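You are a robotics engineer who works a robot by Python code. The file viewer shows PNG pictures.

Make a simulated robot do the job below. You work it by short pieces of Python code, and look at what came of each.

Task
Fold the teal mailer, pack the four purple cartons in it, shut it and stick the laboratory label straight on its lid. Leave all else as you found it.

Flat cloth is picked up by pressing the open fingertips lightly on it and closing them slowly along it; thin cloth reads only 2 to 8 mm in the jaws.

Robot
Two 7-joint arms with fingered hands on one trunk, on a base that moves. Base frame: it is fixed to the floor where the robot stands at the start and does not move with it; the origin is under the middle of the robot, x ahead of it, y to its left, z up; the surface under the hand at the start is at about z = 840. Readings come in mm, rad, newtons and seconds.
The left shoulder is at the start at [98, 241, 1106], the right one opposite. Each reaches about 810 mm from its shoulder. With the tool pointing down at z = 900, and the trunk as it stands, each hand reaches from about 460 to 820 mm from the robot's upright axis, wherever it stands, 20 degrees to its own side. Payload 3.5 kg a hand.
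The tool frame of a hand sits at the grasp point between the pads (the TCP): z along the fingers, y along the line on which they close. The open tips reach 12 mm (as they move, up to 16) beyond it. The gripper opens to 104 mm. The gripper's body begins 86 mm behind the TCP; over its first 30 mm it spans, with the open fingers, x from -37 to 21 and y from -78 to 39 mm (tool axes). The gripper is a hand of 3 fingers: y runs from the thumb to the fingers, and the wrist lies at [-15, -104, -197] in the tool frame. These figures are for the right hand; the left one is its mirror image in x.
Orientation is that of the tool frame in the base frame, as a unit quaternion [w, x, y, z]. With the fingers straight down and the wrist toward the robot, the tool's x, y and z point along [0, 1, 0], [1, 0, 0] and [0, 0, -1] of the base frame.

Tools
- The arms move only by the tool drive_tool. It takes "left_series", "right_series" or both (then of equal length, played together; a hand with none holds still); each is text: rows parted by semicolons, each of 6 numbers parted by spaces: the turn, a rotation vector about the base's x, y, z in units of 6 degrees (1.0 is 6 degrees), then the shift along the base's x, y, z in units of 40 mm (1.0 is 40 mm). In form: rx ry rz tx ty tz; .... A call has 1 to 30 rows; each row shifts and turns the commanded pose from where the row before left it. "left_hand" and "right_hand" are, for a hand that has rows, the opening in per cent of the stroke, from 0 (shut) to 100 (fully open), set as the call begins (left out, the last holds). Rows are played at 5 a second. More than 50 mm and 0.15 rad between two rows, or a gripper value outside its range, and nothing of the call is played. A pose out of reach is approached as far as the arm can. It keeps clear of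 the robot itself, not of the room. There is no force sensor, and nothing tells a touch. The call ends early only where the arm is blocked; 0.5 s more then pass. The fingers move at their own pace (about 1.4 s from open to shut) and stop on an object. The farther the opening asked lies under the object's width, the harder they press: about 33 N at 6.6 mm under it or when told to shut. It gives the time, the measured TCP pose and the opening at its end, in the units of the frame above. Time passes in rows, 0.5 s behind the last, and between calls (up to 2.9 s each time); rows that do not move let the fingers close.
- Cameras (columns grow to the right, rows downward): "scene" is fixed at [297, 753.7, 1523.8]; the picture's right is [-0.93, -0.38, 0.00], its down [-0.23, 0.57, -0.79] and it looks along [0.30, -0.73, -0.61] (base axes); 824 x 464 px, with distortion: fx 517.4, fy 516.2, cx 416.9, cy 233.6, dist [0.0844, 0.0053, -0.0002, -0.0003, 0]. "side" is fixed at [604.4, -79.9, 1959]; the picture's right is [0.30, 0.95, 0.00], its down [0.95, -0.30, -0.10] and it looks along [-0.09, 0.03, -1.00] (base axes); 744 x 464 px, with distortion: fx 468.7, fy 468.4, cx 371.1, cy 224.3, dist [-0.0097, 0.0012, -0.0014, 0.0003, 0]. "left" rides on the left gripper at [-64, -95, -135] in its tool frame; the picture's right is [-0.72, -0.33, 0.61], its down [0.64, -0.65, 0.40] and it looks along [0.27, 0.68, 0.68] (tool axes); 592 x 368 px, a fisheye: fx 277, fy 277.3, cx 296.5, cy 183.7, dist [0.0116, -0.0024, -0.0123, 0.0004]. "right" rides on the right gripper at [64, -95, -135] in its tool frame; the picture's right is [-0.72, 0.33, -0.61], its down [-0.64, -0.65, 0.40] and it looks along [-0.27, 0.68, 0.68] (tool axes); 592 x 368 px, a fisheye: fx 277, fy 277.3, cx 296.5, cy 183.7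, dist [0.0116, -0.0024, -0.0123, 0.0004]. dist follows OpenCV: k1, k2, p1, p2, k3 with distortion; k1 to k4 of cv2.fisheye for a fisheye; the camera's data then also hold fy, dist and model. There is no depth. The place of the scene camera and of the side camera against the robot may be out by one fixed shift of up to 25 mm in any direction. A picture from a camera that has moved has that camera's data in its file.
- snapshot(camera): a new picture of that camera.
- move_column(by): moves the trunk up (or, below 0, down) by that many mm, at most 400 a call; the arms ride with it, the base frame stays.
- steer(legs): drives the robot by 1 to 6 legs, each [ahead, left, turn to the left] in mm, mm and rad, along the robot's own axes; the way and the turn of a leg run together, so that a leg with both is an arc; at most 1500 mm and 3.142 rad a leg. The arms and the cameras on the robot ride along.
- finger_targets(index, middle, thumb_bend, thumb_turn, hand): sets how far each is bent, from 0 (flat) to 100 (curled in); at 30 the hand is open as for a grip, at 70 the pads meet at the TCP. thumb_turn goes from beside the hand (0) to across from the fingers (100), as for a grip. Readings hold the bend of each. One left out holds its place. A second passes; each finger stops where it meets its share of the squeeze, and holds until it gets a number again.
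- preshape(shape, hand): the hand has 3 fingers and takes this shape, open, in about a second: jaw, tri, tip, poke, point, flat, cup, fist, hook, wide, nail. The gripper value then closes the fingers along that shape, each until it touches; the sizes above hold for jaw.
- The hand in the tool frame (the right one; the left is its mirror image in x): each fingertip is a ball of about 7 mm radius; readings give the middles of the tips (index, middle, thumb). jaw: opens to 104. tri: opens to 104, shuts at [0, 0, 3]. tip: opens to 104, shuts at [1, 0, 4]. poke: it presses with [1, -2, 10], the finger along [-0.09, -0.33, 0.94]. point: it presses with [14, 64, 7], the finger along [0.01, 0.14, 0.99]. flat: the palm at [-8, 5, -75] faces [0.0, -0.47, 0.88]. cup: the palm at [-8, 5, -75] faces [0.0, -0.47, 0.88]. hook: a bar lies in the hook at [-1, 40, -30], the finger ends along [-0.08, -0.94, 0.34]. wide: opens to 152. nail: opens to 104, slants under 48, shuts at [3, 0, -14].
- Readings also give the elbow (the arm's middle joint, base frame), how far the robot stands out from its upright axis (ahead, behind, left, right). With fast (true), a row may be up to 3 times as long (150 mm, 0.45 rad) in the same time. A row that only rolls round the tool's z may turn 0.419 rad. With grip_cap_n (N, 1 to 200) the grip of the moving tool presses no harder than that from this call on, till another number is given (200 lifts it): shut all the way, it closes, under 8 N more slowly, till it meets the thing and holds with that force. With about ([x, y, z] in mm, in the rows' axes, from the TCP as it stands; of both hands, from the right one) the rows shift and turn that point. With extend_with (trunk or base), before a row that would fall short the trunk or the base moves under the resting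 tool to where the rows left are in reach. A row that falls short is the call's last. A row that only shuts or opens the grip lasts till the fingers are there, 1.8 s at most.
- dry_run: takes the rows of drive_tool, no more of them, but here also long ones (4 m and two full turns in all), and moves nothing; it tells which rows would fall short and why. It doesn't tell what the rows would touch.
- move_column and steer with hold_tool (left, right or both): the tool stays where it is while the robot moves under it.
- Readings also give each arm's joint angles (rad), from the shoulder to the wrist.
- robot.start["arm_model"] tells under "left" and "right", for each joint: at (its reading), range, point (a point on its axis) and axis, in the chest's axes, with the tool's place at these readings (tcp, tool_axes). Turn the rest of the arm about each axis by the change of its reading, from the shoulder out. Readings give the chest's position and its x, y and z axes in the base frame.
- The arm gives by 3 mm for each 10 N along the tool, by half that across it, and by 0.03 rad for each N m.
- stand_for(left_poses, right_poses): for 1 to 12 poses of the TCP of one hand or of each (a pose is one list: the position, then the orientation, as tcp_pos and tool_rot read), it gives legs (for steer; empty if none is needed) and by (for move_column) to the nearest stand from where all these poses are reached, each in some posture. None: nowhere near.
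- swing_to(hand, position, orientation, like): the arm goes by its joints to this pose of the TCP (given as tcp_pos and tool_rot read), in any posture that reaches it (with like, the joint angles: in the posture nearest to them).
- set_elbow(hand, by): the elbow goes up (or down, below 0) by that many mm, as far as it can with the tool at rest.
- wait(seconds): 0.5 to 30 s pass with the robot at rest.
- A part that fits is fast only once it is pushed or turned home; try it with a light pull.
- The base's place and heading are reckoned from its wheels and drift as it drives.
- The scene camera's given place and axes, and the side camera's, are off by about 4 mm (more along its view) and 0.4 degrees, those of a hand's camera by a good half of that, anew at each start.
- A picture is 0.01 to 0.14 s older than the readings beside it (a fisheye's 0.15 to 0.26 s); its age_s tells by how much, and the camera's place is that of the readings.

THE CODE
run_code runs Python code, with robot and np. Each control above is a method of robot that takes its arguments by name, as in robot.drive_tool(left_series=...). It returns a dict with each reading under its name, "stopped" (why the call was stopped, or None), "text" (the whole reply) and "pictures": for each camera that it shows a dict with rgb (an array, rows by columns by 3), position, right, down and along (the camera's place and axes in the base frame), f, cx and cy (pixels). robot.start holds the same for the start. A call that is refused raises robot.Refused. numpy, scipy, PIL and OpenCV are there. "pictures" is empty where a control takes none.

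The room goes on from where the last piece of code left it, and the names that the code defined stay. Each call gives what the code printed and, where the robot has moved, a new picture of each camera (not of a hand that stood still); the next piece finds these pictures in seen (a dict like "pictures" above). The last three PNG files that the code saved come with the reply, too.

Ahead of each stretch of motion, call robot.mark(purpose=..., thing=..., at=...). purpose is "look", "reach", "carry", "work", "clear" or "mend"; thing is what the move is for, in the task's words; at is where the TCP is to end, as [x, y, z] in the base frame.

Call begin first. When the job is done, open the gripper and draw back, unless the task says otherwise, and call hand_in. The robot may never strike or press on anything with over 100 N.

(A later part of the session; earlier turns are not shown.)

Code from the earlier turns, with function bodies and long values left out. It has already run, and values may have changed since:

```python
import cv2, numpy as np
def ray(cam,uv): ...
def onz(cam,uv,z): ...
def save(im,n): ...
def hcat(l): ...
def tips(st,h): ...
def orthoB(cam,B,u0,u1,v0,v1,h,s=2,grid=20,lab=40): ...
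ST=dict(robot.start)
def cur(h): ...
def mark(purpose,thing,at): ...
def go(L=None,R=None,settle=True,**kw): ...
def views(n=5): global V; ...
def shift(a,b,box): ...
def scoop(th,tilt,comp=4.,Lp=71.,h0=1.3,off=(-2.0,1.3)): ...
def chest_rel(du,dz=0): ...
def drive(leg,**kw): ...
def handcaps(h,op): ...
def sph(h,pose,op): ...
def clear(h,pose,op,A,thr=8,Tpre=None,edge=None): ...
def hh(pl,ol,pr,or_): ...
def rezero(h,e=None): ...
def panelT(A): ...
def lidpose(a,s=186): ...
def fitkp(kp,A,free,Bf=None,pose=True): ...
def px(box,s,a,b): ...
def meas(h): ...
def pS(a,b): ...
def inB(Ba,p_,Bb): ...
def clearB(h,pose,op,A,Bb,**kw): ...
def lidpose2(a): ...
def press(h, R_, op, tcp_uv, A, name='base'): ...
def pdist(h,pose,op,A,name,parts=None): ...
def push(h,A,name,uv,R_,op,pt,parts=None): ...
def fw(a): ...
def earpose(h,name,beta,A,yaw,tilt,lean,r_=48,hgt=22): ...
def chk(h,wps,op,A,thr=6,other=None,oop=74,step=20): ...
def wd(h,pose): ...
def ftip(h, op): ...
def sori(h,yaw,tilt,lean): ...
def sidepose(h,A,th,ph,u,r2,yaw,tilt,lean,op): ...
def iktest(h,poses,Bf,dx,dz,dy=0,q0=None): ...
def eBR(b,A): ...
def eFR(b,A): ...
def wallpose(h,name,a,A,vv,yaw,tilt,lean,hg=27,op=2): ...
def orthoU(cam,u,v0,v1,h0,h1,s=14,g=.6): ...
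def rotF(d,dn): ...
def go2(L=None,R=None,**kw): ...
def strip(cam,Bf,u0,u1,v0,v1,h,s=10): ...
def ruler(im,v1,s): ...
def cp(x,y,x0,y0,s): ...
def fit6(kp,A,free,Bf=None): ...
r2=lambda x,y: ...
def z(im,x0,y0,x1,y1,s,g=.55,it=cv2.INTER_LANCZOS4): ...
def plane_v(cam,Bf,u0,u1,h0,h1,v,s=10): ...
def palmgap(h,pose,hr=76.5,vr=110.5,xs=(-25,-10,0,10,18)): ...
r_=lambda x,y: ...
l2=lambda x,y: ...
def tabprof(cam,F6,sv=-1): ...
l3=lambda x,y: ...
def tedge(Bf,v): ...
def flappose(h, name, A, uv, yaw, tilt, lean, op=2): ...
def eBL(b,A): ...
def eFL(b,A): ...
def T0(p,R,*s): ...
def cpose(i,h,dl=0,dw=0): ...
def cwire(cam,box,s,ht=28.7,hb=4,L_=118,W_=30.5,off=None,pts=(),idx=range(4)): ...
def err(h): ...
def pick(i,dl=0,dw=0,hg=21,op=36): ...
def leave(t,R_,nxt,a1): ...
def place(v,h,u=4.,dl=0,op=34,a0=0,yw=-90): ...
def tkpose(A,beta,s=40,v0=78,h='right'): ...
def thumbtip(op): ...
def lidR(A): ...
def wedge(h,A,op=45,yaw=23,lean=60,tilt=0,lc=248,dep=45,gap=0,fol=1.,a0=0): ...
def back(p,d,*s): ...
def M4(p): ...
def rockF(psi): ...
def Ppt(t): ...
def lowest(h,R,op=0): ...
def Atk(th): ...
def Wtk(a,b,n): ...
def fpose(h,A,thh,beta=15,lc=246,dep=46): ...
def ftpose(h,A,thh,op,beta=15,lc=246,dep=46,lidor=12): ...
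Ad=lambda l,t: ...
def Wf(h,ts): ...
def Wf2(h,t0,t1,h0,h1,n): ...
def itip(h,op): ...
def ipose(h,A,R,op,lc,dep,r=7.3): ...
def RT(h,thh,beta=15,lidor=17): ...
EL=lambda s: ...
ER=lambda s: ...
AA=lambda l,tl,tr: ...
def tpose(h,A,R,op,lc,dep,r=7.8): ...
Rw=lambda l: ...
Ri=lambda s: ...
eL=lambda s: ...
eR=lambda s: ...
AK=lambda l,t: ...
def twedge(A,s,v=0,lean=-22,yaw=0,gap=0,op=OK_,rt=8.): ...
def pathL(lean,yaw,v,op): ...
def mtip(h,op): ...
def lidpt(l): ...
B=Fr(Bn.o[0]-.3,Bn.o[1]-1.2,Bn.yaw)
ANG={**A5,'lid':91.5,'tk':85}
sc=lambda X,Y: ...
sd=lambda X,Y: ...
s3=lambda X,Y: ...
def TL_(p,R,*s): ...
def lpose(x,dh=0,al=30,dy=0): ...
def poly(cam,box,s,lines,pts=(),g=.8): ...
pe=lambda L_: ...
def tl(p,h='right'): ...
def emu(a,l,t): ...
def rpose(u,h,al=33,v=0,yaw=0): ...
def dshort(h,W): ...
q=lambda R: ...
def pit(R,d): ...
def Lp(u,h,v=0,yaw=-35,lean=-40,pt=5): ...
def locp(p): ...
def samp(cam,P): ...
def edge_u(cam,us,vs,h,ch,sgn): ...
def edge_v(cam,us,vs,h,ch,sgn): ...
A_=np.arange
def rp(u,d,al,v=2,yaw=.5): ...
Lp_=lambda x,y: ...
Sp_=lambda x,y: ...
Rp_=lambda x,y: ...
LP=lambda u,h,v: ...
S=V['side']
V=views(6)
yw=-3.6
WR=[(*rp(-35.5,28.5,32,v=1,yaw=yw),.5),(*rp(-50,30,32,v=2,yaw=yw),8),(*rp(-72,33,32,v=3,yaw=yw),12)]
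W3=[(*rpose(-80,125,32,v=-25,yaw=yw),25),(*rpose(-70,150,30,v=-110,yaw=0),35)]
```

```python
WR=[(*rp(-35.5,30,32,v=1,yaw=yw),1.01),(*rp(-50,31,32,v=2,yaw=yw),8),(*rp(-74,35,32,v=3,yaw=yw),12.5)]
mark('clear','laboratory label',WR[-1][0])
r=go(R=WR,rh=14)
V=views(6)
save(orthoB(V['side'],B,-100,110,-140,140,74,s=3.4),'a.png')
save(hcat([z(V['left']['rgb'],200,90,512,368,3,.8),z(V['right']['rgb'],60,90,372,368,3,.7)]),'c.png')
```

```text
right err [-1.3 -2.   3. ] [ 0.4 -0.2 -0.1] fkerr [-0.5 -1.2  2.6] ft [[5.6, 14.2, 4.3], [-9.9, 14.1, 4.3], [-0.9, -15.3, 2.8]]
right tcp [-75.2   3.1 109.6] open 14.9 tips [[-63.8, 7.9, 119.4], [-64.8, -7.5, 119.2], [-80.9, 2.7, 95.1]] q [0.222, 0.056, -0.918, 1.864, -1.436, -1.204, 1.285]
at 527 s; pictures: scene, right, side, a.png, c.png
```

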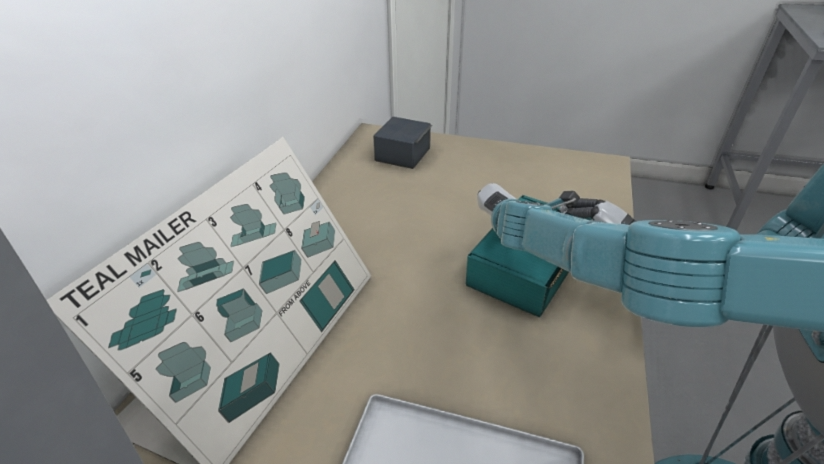

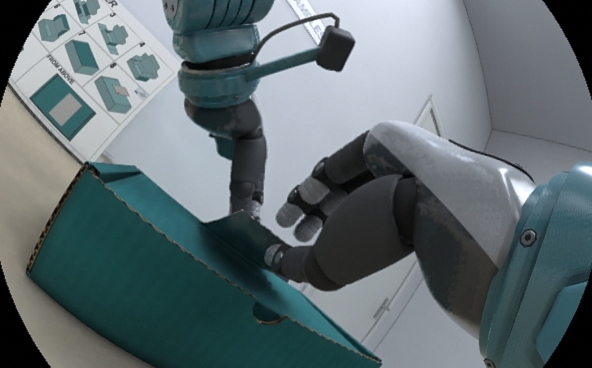

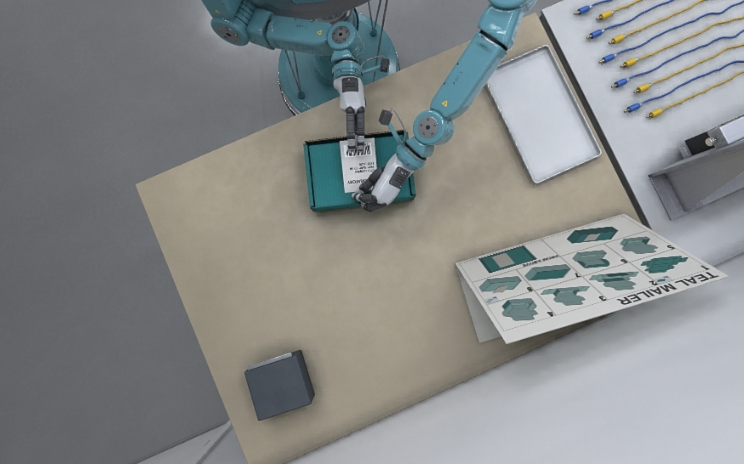

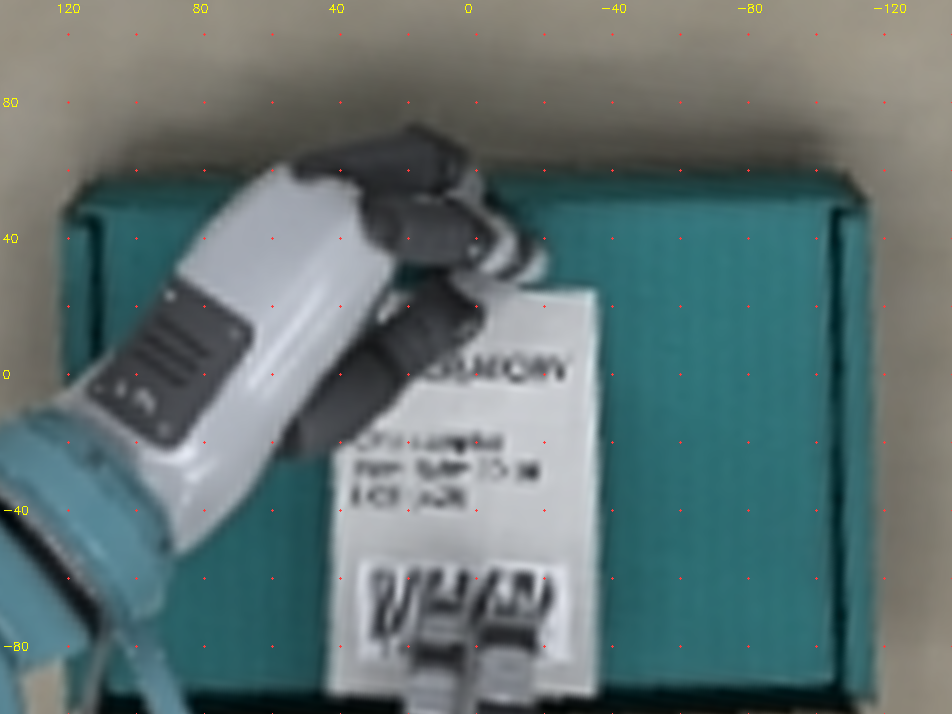

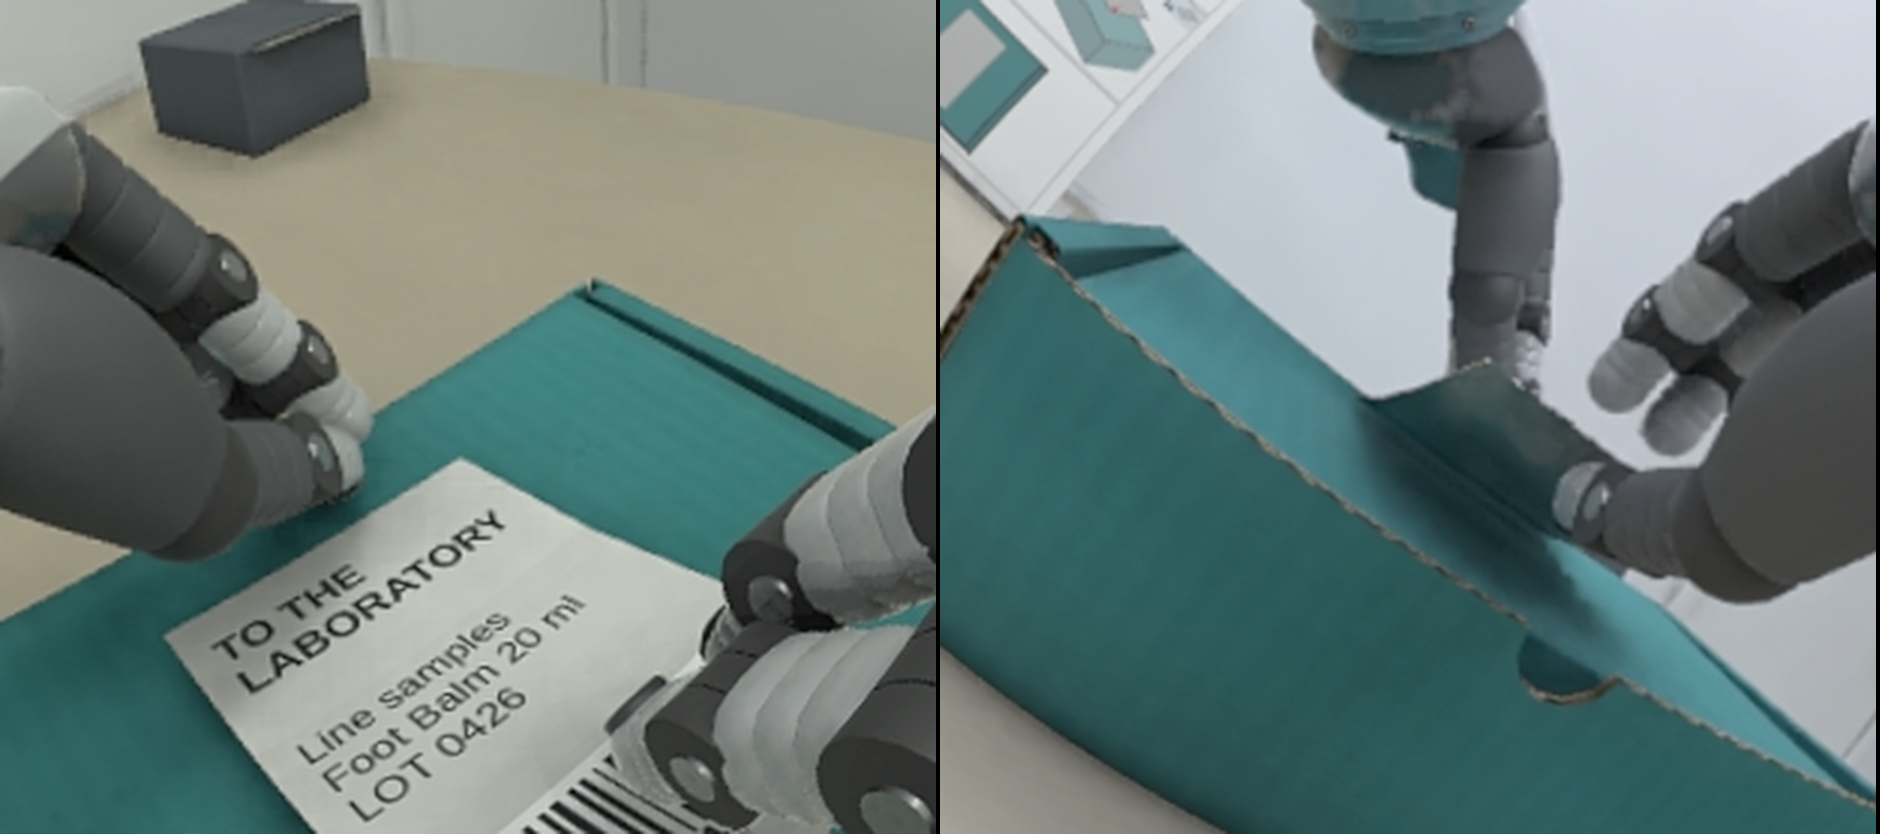

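```python
V=views(10)
print('left',meas('left')[0].round(1),err('left').round(1),B.l(tips(ST,'left')).round(1))
print('right',meas('right')[0].round(1),B.l(tips(ST,'right')).round(1))
save(orthoB(V['side'],B,-150,90,-140,140,74,s=4),'a.png')
save(z(V['right']['rgb'],160,170,340,320,9,.45),'b.png')
save(z(V['left']['rgb'],200,170,480,368,6,.8),'c.png')
```

```text
left [35.3 -5.6 89.9] [-1.7 -5.6  3.9] [[ 35.4 -13.9  91.3]
 [ 38.3   1.5  82.6]
 [ 31.6  -5.3  87.3]]
right [-75.2   3.1 109.6] [[-63.8   7.9 119.4]
 [-64.8  -7.5 119.2]
 [-80.9   2.7  95.1]]
at 527 s; pictures: a.png, b.png, c.png
```

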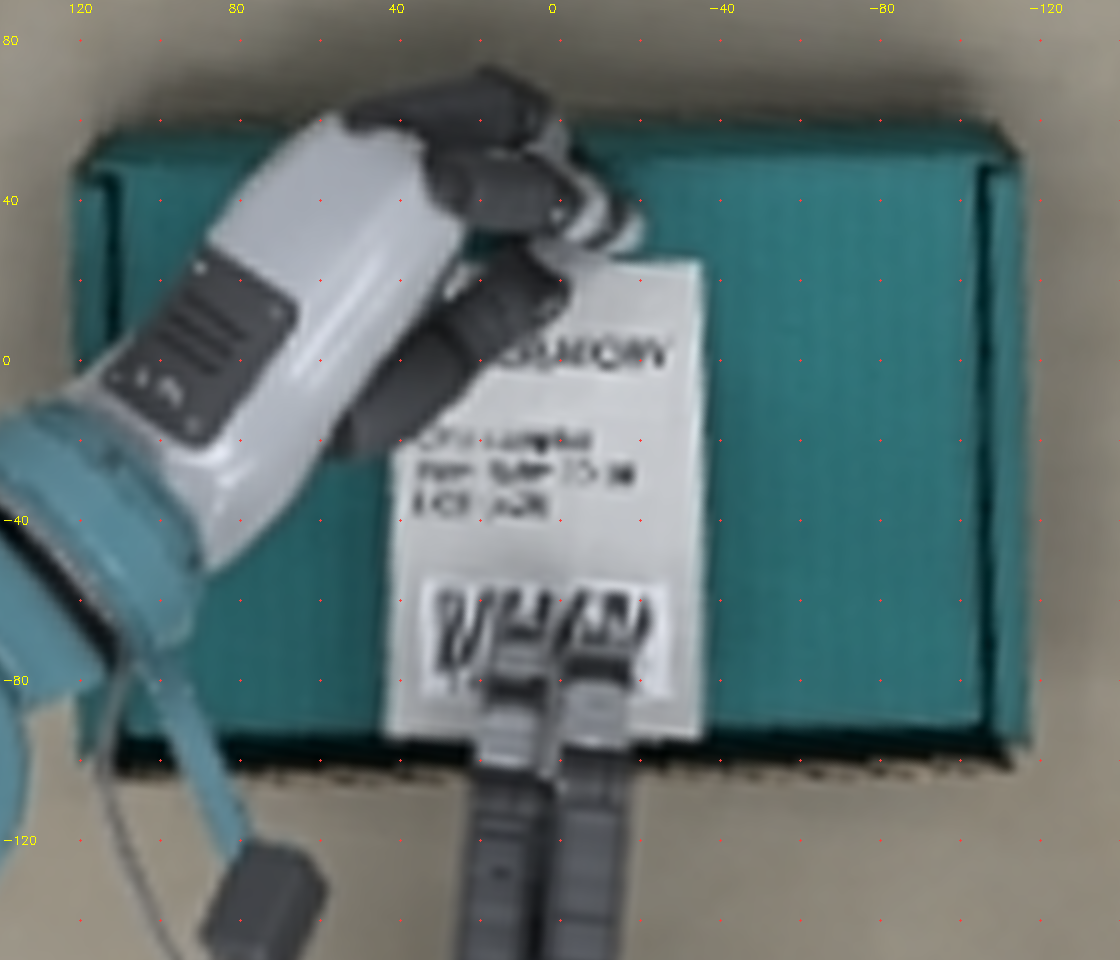

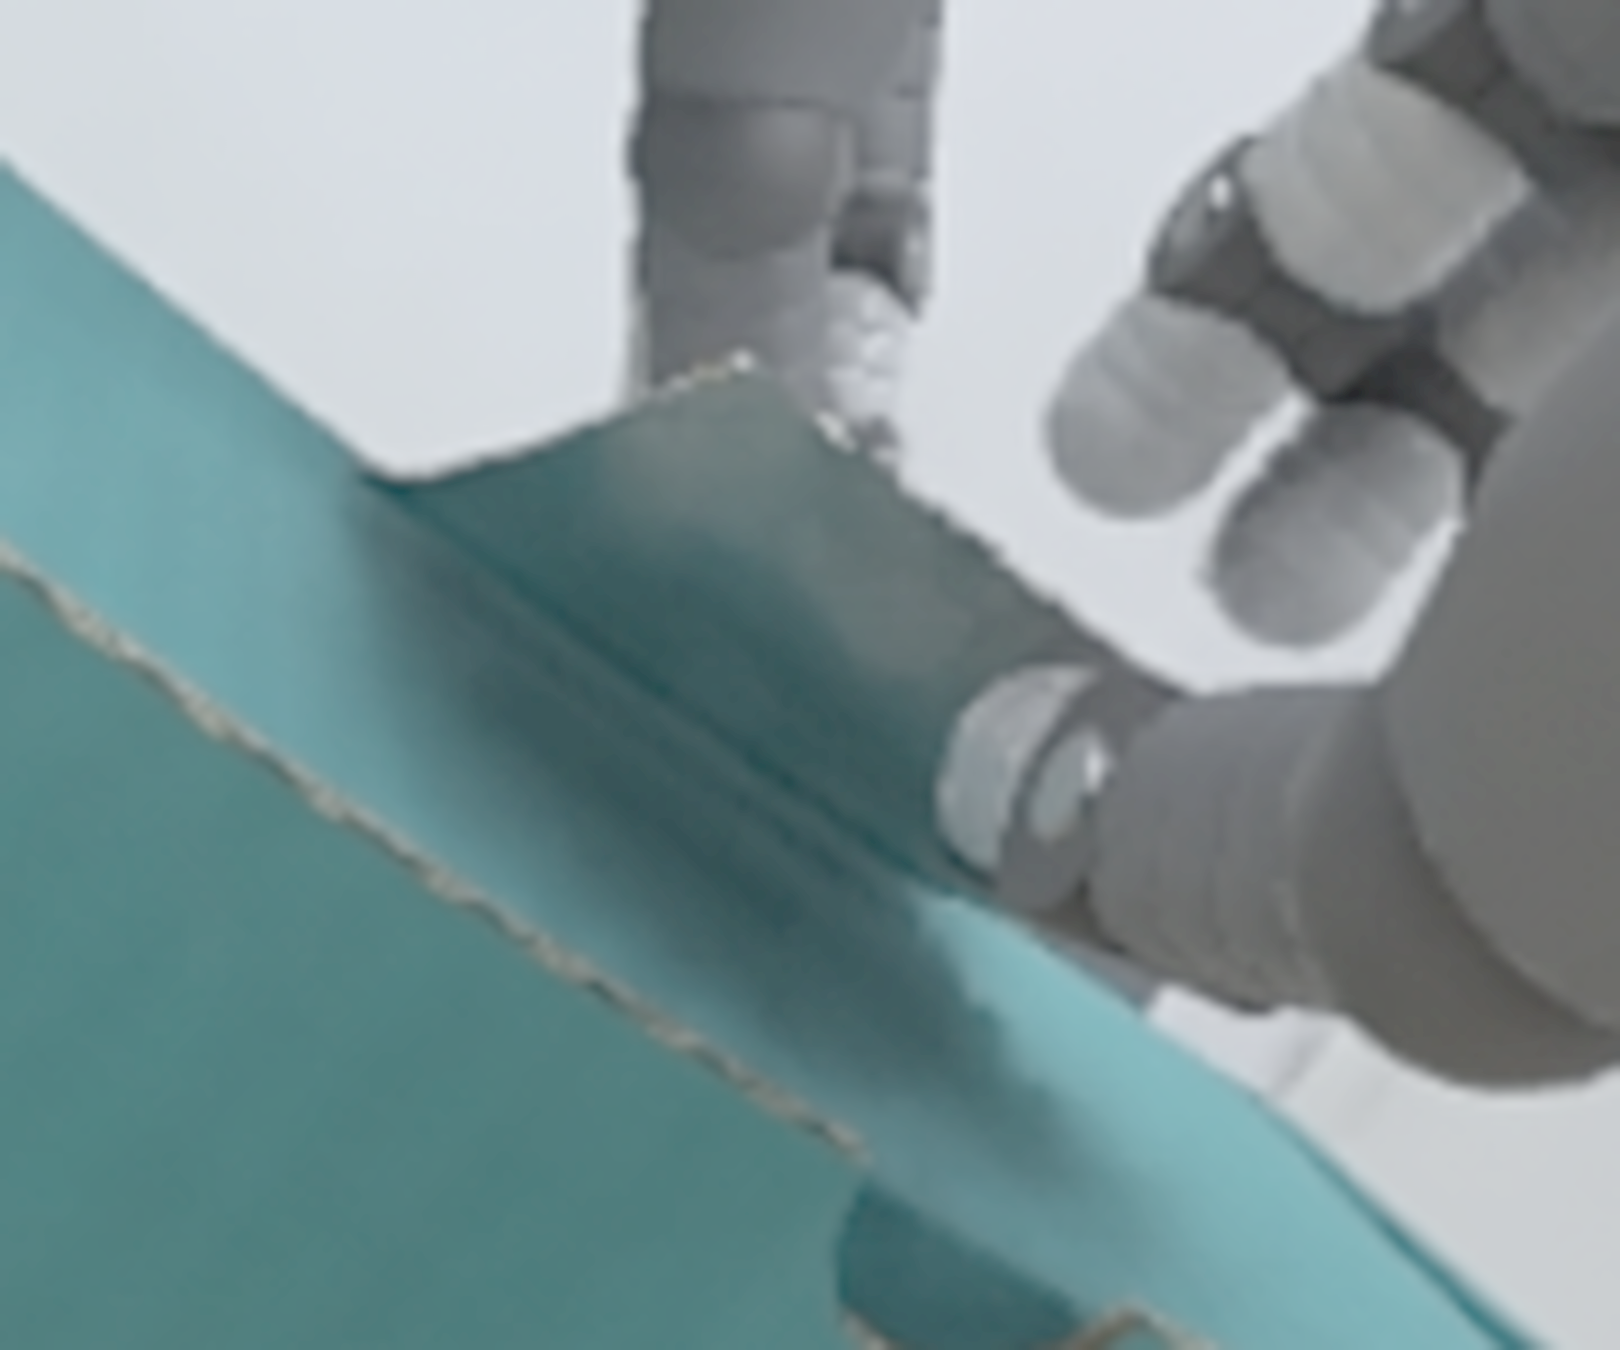

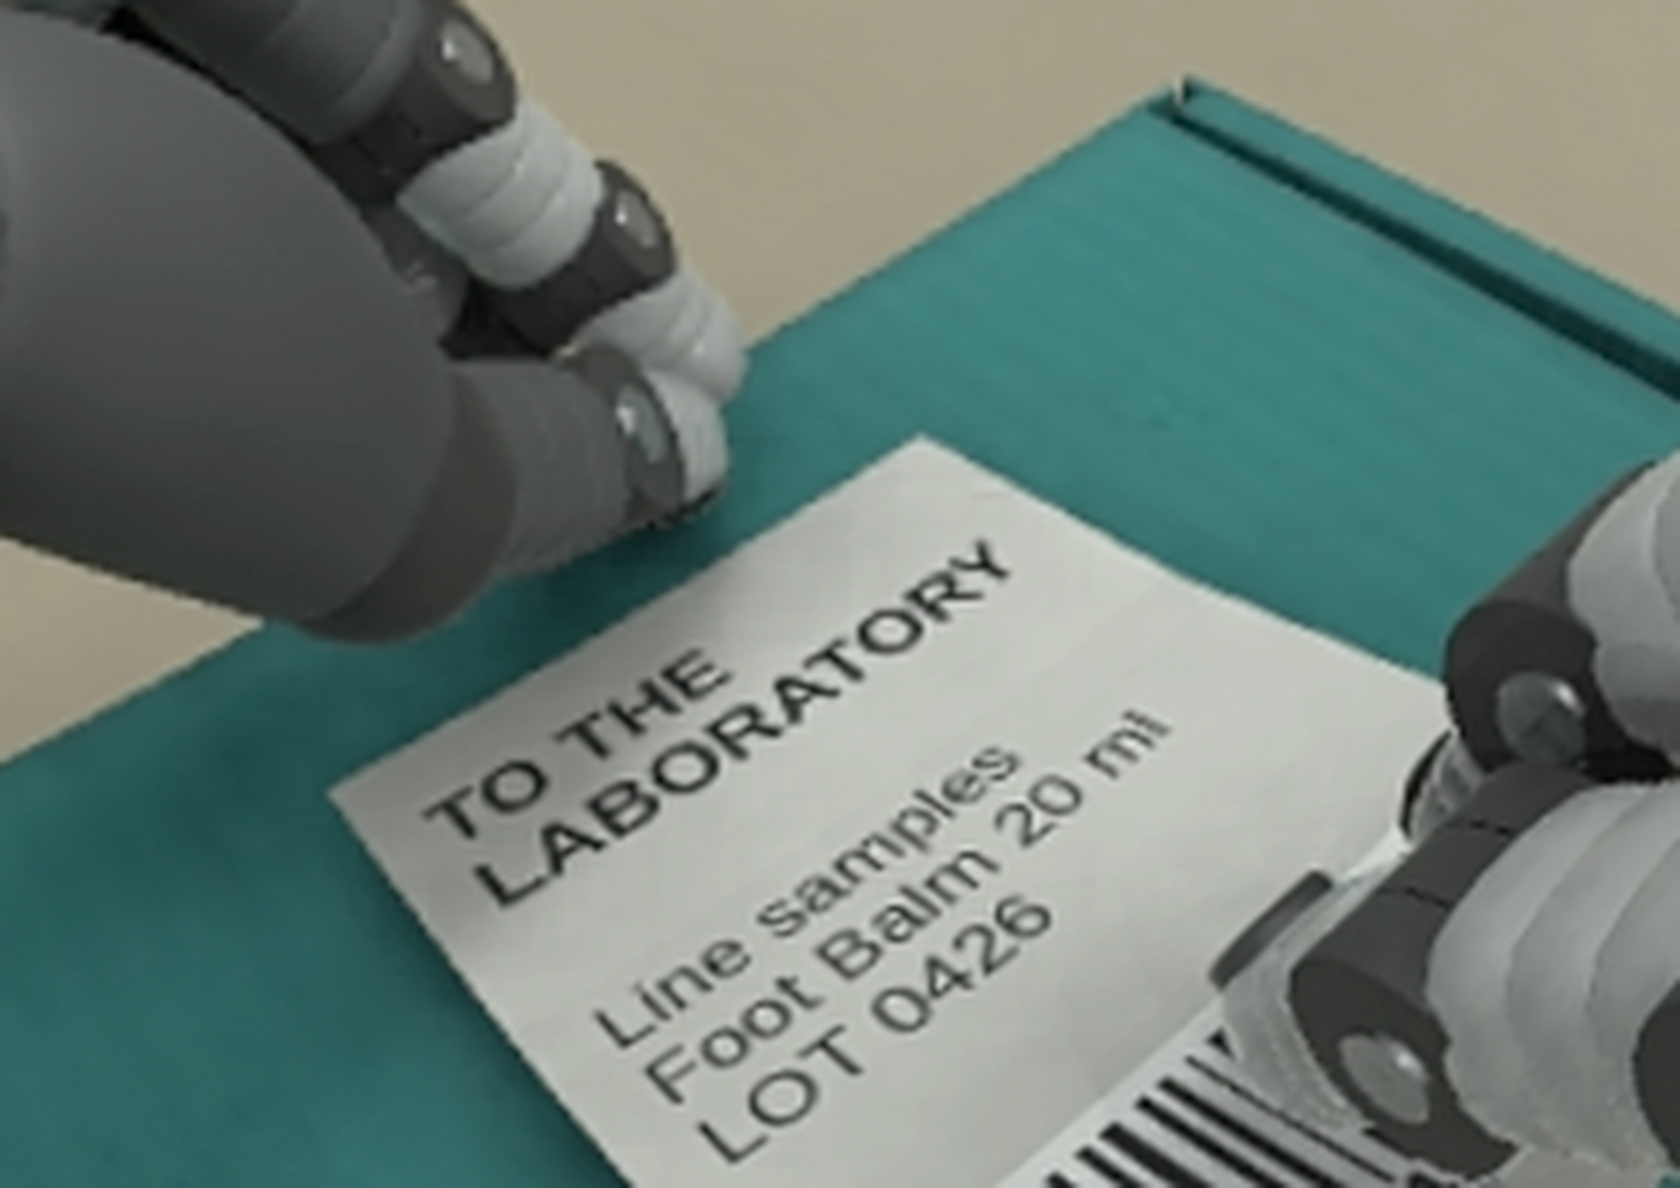

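```python
S=V['side']
print('lid front',edge_u(S,A_(-98,-86,.25),np.r_[A_(-98,-42,1.),A_(48,72,1.)],74,[0,1,0],1))
print('box rear (foot)',edge_u(S,A_(44,60,.25),np.r_[A_(-90,-20,1.),A_(75,100,1.)],0,[1,0,0],1))
print('lid right',edge_v(S,A_(-85,40,1.),A_(-107,-98,.25),74,[0,1,0],1))
print('label right',edge_v(S,A_(-12,22,1.),A_(-44,-30,.25),76,[1,0,0],1))
print('label far',edge_u(S,A_(20,31,.25),A_(-33,-21,1.),74,[1,0,0],-1))
Lq=lambda x,y:(200+x/6-.5,170+y/6-.5)
def onv(cam,uv,v):
    o=B.l(cam['position']);d=B.R.T@ray(cam,uv);return o+d*(v-o[1])/d[1]
for nm,xy in dict(fr=(922,432),fl=(327,793)).items(): print(nm,B.l(onz(V['left'],Lq(*xy),B.w([0,0,74])[2])).round(1))
fr=B.l(onz(V['left'],Lq(922,432),B.w([0,0,74])[2]));fl=B.l(onz(V['left'],Lq(327,793),B.w([0,0,74])[2]))
dirv=np.cross(fl-fr,[0,0,1]);dirv/=np.linalg.norm(dirv);print(dirv)
im=V['left']['rgb'].astype(np.float32)
def onplane(uv,p0,n):
    o=B.l(V['left']['position']);d=B.R.T@ray(V['left'],uv);return o+d*((p0-o)@n)/(d@n)
n_=(fl-fr)/np.linalg.norm(fl-fr)
for xy in [(1050,503),(1190,580),(1320,634),(1440,682)]: print('r',onplane(Lq(*xy),fr,n_).round(1))
for xy in [(400,890),(480,1000),(560,1100),(625,1180)]: print('l',onplane(Lq(*xy),fl,n_).round(1))
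Rq=lambda x,y:(160+x/9-.5,170+y/9-.5)
for xy in [(745,358),(600,420),(500,455),(410,480),(370,476)]: print('rc',onv(V['right'],Rq(*xy),41.5).round(1))
```

```text
lid front (np.float64(-92.5), np.float64(0.66))
box rear (foot) (np.float64(51.2), np.float64(0.33))
lid right (np.float64(-104.0), np.float64(0.5))
label right (np.float64(-35.5), np.float64(0.59))
label far (np.float64(22.6), np.float64(4.08))
fr [ 21.5 -36.   74. ]
fl [22.2 39.8 74. ]
[ 0.99995166 -0.00983234  0.        ]
r [  1.4 -35.8  77.6]
r [-17.7 -35.6  81. ]
r [-33.2 -35.5  85.9]
r [-46.1 -35.4  90.1]
l [ 4.8 39.9 79. ]
l [-9.5 40.1 79.7]
l [-22.9  40.2  82.9]
l [-32.3  40.3  84.5]
rc [-90.8  41.5 105.6]
rc [-70.1  41.5  96.8]
rc [-50.4  41.5  89.6]
rc [-26.4  41.5  81.7]
rc [-8.7 41.5 78.2]
at 527 s; pictures: none, as the robot has not moved
```

```python
c=cur('right')
WR=[(c[0]+[0,0,-.5],c[1],.3),(c[0]+[12.5,0,-5],c[1],4)]
WL=[(*LP(37,99,0),7),(*LP(15,98,2),7)]
print(dshort('right',WR),dshort('left',WL),hh(LP(13,88,-3),0,WR[-1][:2],14))
mark('mend','laboratory label',WR[-1][0])
r=go(L=WL,R=WR,pad='hold')
V=views(6)
save(orthoB(V['side'],B,-130,80,-140,140,74,s=3.4),'a.png')
save(hcat([z(V['left']['rgb'],200,90,512,368,3,.8),z(V['right']['rgb'],60,90,372,368,3,.7)]),'c.png')
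```

```text
6: every row is in reach 6: every row is in reach ('t', 'i', 17.9)
left err [-1.1 -4.8  2.1] [-0.3  0.3 -0.5] fkerr [-1.  -4.1  1.6] ft [[-6.8, 2.6, 4.1], [10.2, -0.1, 3.3], [0.4, -4.2, 1.7]]
left tcp [ 13.9  -2.8 100.1] open 0.0 tips [[14.0, -11.1, 101.5], [17.6, 2.6, 91.6], [10.2, -2.5, 97.5]] q [1.674, 0.264, -2.066, 1.316, -0.082, 0.016, 2.47]
right err [-1.4 -2.3  2.2] [ 0.2 -0.2 -0.2] fkerr [-1.5 -2.   1.5] ft [[5.6, 14.2, 4.3], [-9.9, 14.1, 4.3], [-1.3, -15.1, 3.0]]
right tcp [-62.8   2.8 103.8] open 14.8 tips [[-51.3, 7.7, 113.6], [-52.4, -7.8, 113.5], [-68.3, 2.0, 89.4]] q [0.251, 0.066, -0.913, 1.829, -1.414, -1.203, 1.311]
at 529 s; pictures: scene, right, left, side, a.png, c.png
```

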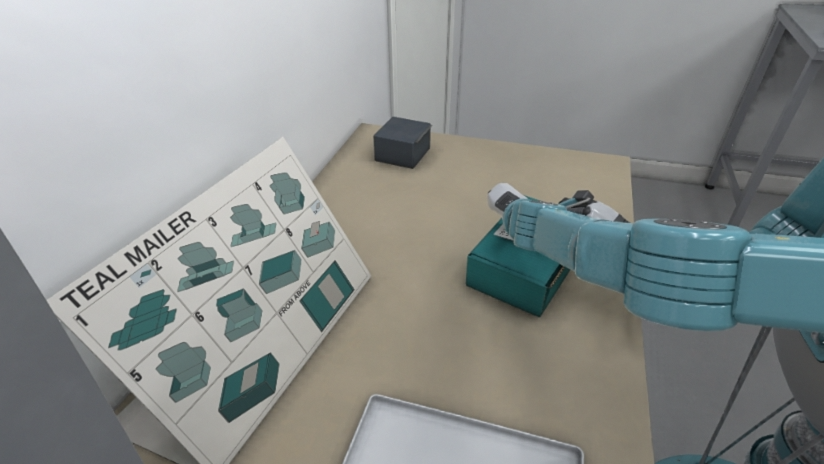

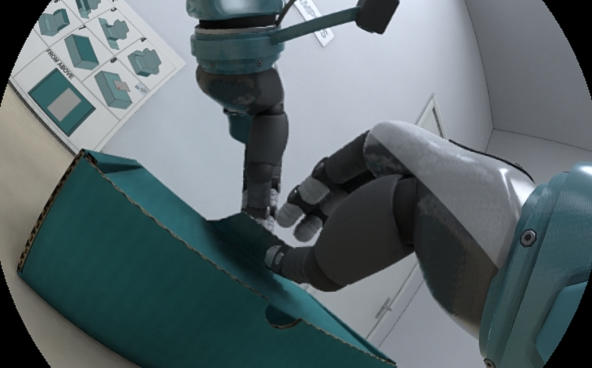

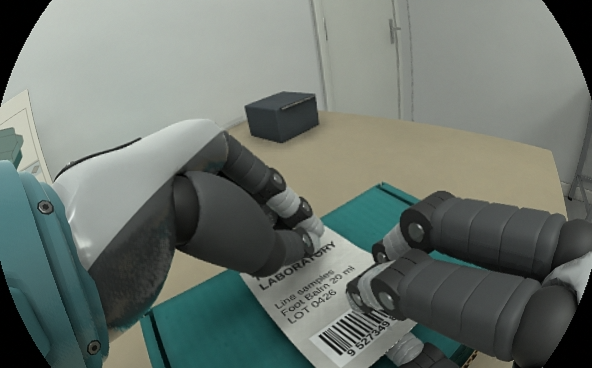

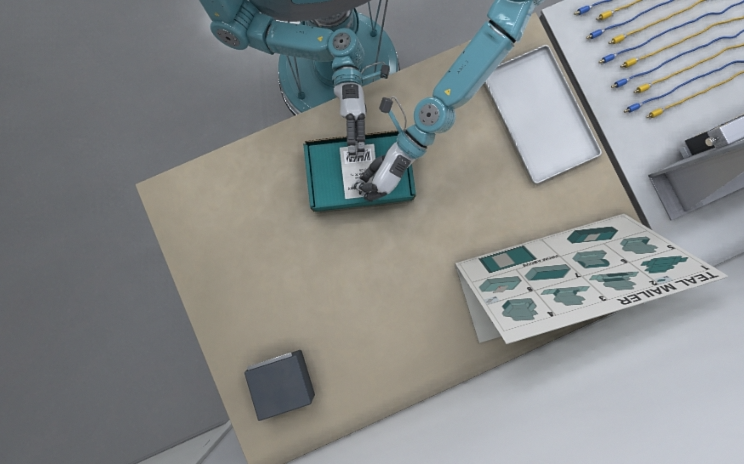

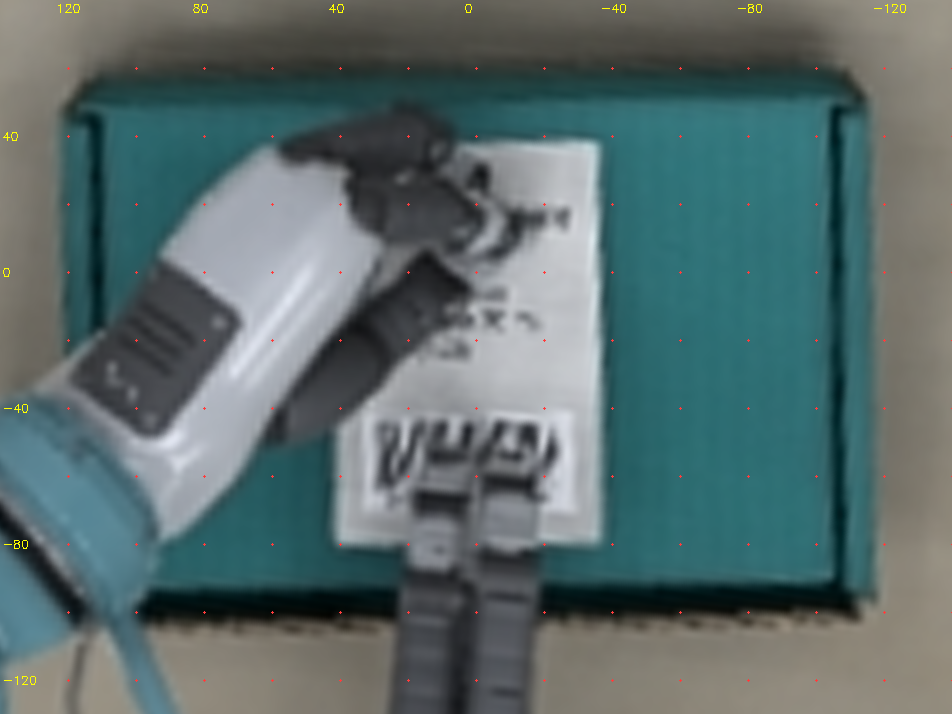

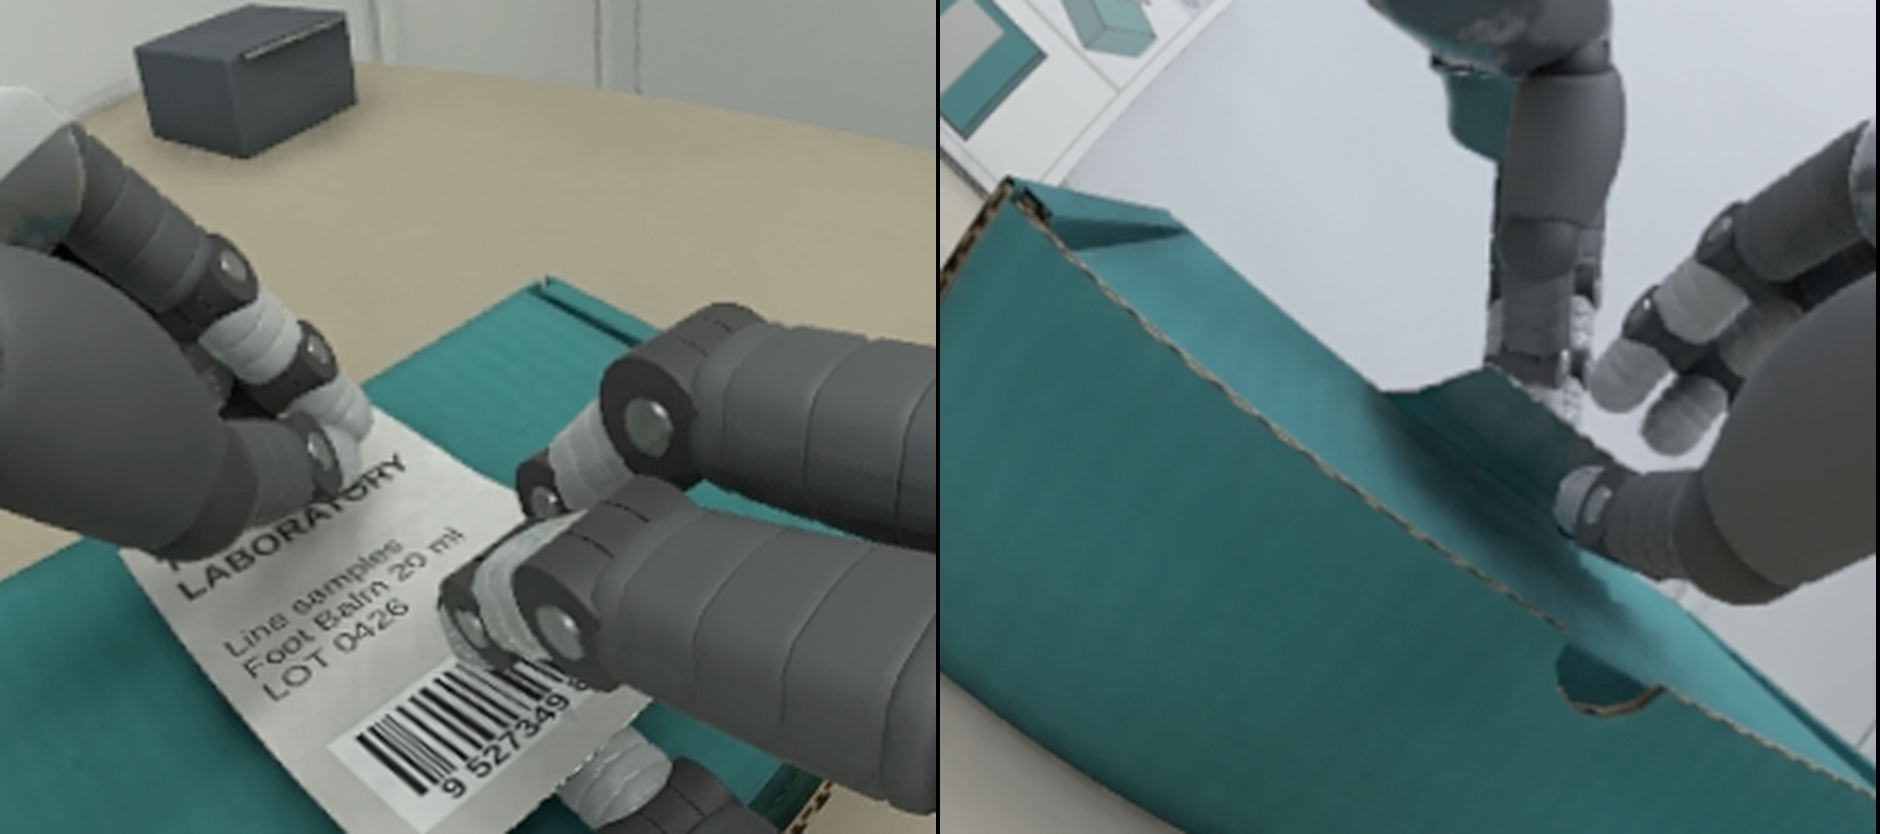

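```python
mark('work','laboratory label',LP(15,82.5,2)[0])
r=go(L=[(*LP(15,89,2),9),(*LP(15,82.5,2),2.2)])
V=views(6)
save(orthoB(V['side'],B,-130,80,-140,140,74,s=3.4),'a.png')
save(hcat([z(V['left']['rgb'],200,90,512,368,3,.8),z(V['right']['rgb'],60,90,372,368,3,.7)]),'c.png')
```

```text
left err [-0.8 -5.3  8.3] [-0.5  0.  -0.5] fkerr [-0.2 -4.4  7.4] ft [[-6.8, 2.6, 4.1], [11.4, 0.1, 2.3], [0.4, -4.2, 1.7]]
left tcp [14.2 -3.3 90.8] open 0.0 tips [[14.3, -11.5, 92.2], [18.5, 3.6, 82.5], [10.5, -2.9, 88.2]] q [1.634, 0.262, -2.042, 1.29, -0.094, 0.021, 2.445]
at 531 s; pictures: scene, left, side, a.png, c.png
```

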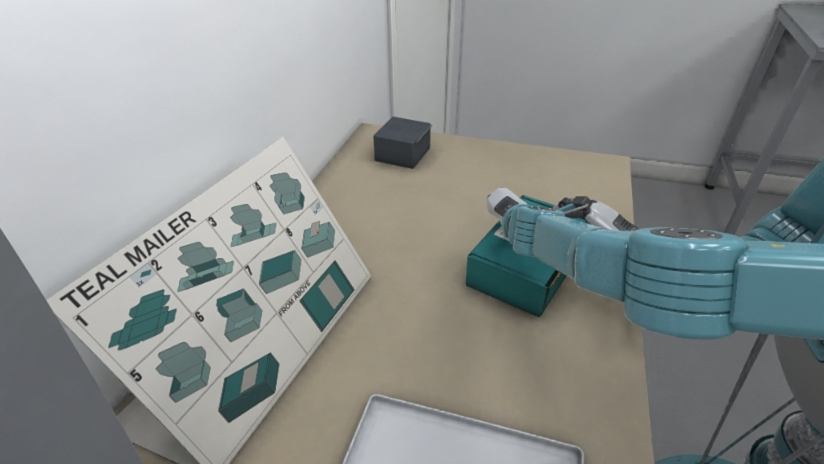

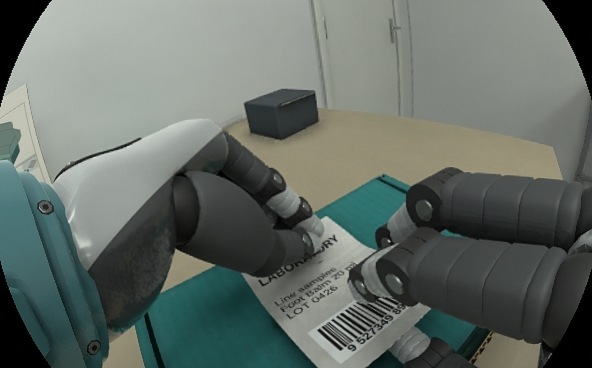

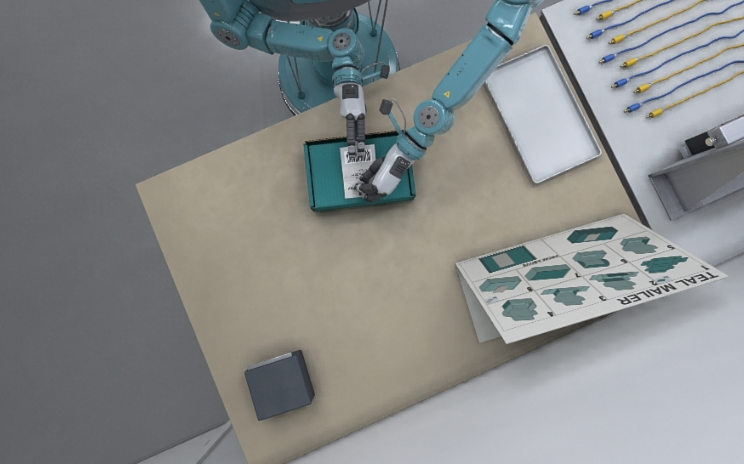

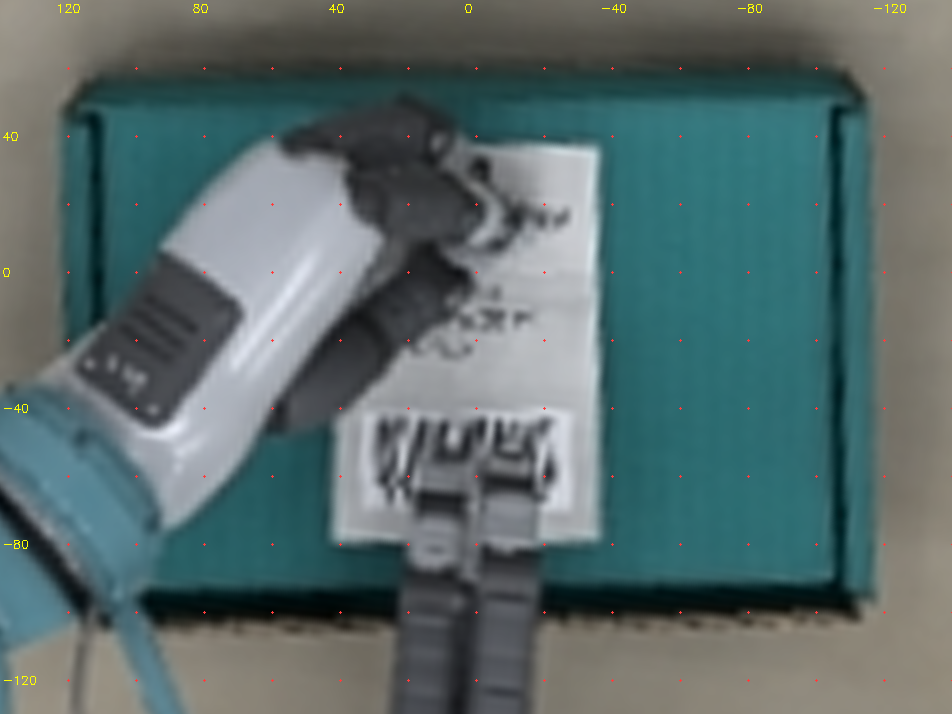

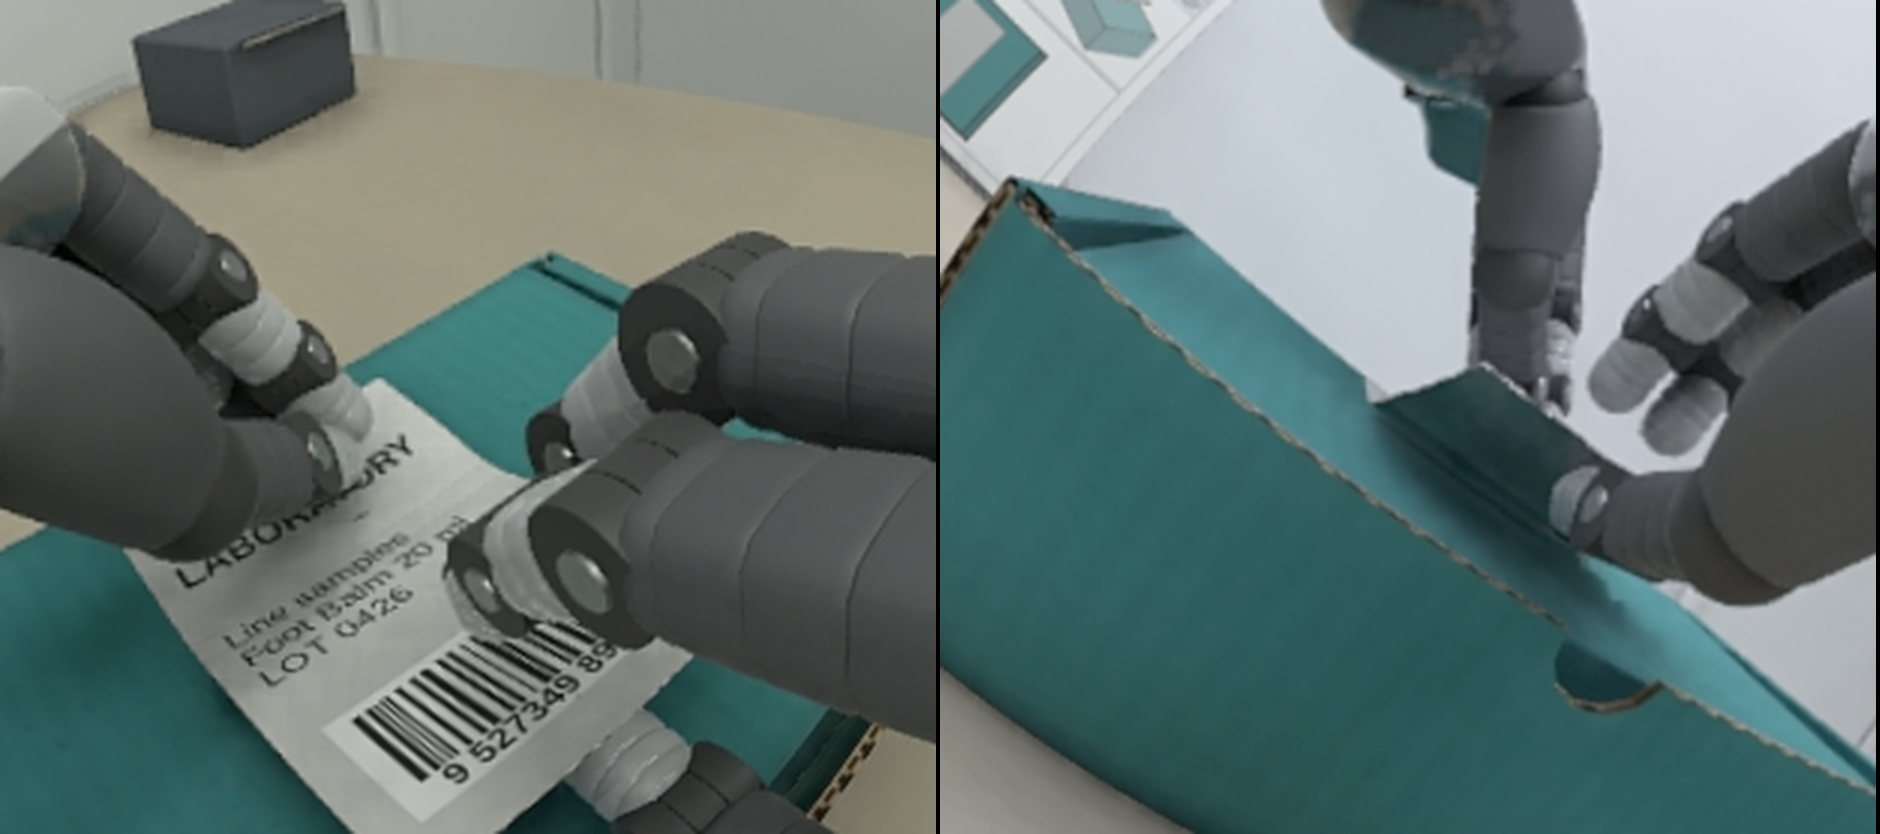

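```python
c=cur('right')
WR=[(c[0]+[-10,0,0],c[1],3.4)]
mark('clear','laboratory label',WR[-1][0])
r=go(R=WR)
print('left',meas('left')[0].round(1),err('left').round(1))
V=views(6)
save(orthoB(V['side'],B,-130,80,-140,140,74,s=3.4),'a.png')
save(hcat([z(V['left']['rgb'],200,90,512,368,3,.8),z(V['right']['rgb'],60,90,372,368,3,.7)]),'c.png')
```

```text
right err [-1.7 -2.5  2.4] [ 0.4 -0.2 -0.1] fkerr [-1.4 -1.5  2.7] ft [[5.6, 14.2, 4.3], [-9.9, 14.1, 4.3], [-0.9, -15.4, 2.7]]
right tcp [-73.1   2.7 104. ] open 14.2 tips [[-61.6, 7.5, 113.8], [-62.7, -8.0, 113.6], [-78.9, 2.2, 89.5]] q [0.232, 0.066, -0.927, 1.847, -1.433, -1.213, 1.307]
left [13.3 -3.2 90.4] [-1.7 -5.2  7.9]
at 532 s; pictures: scene, right, side, a.png, c.png
```

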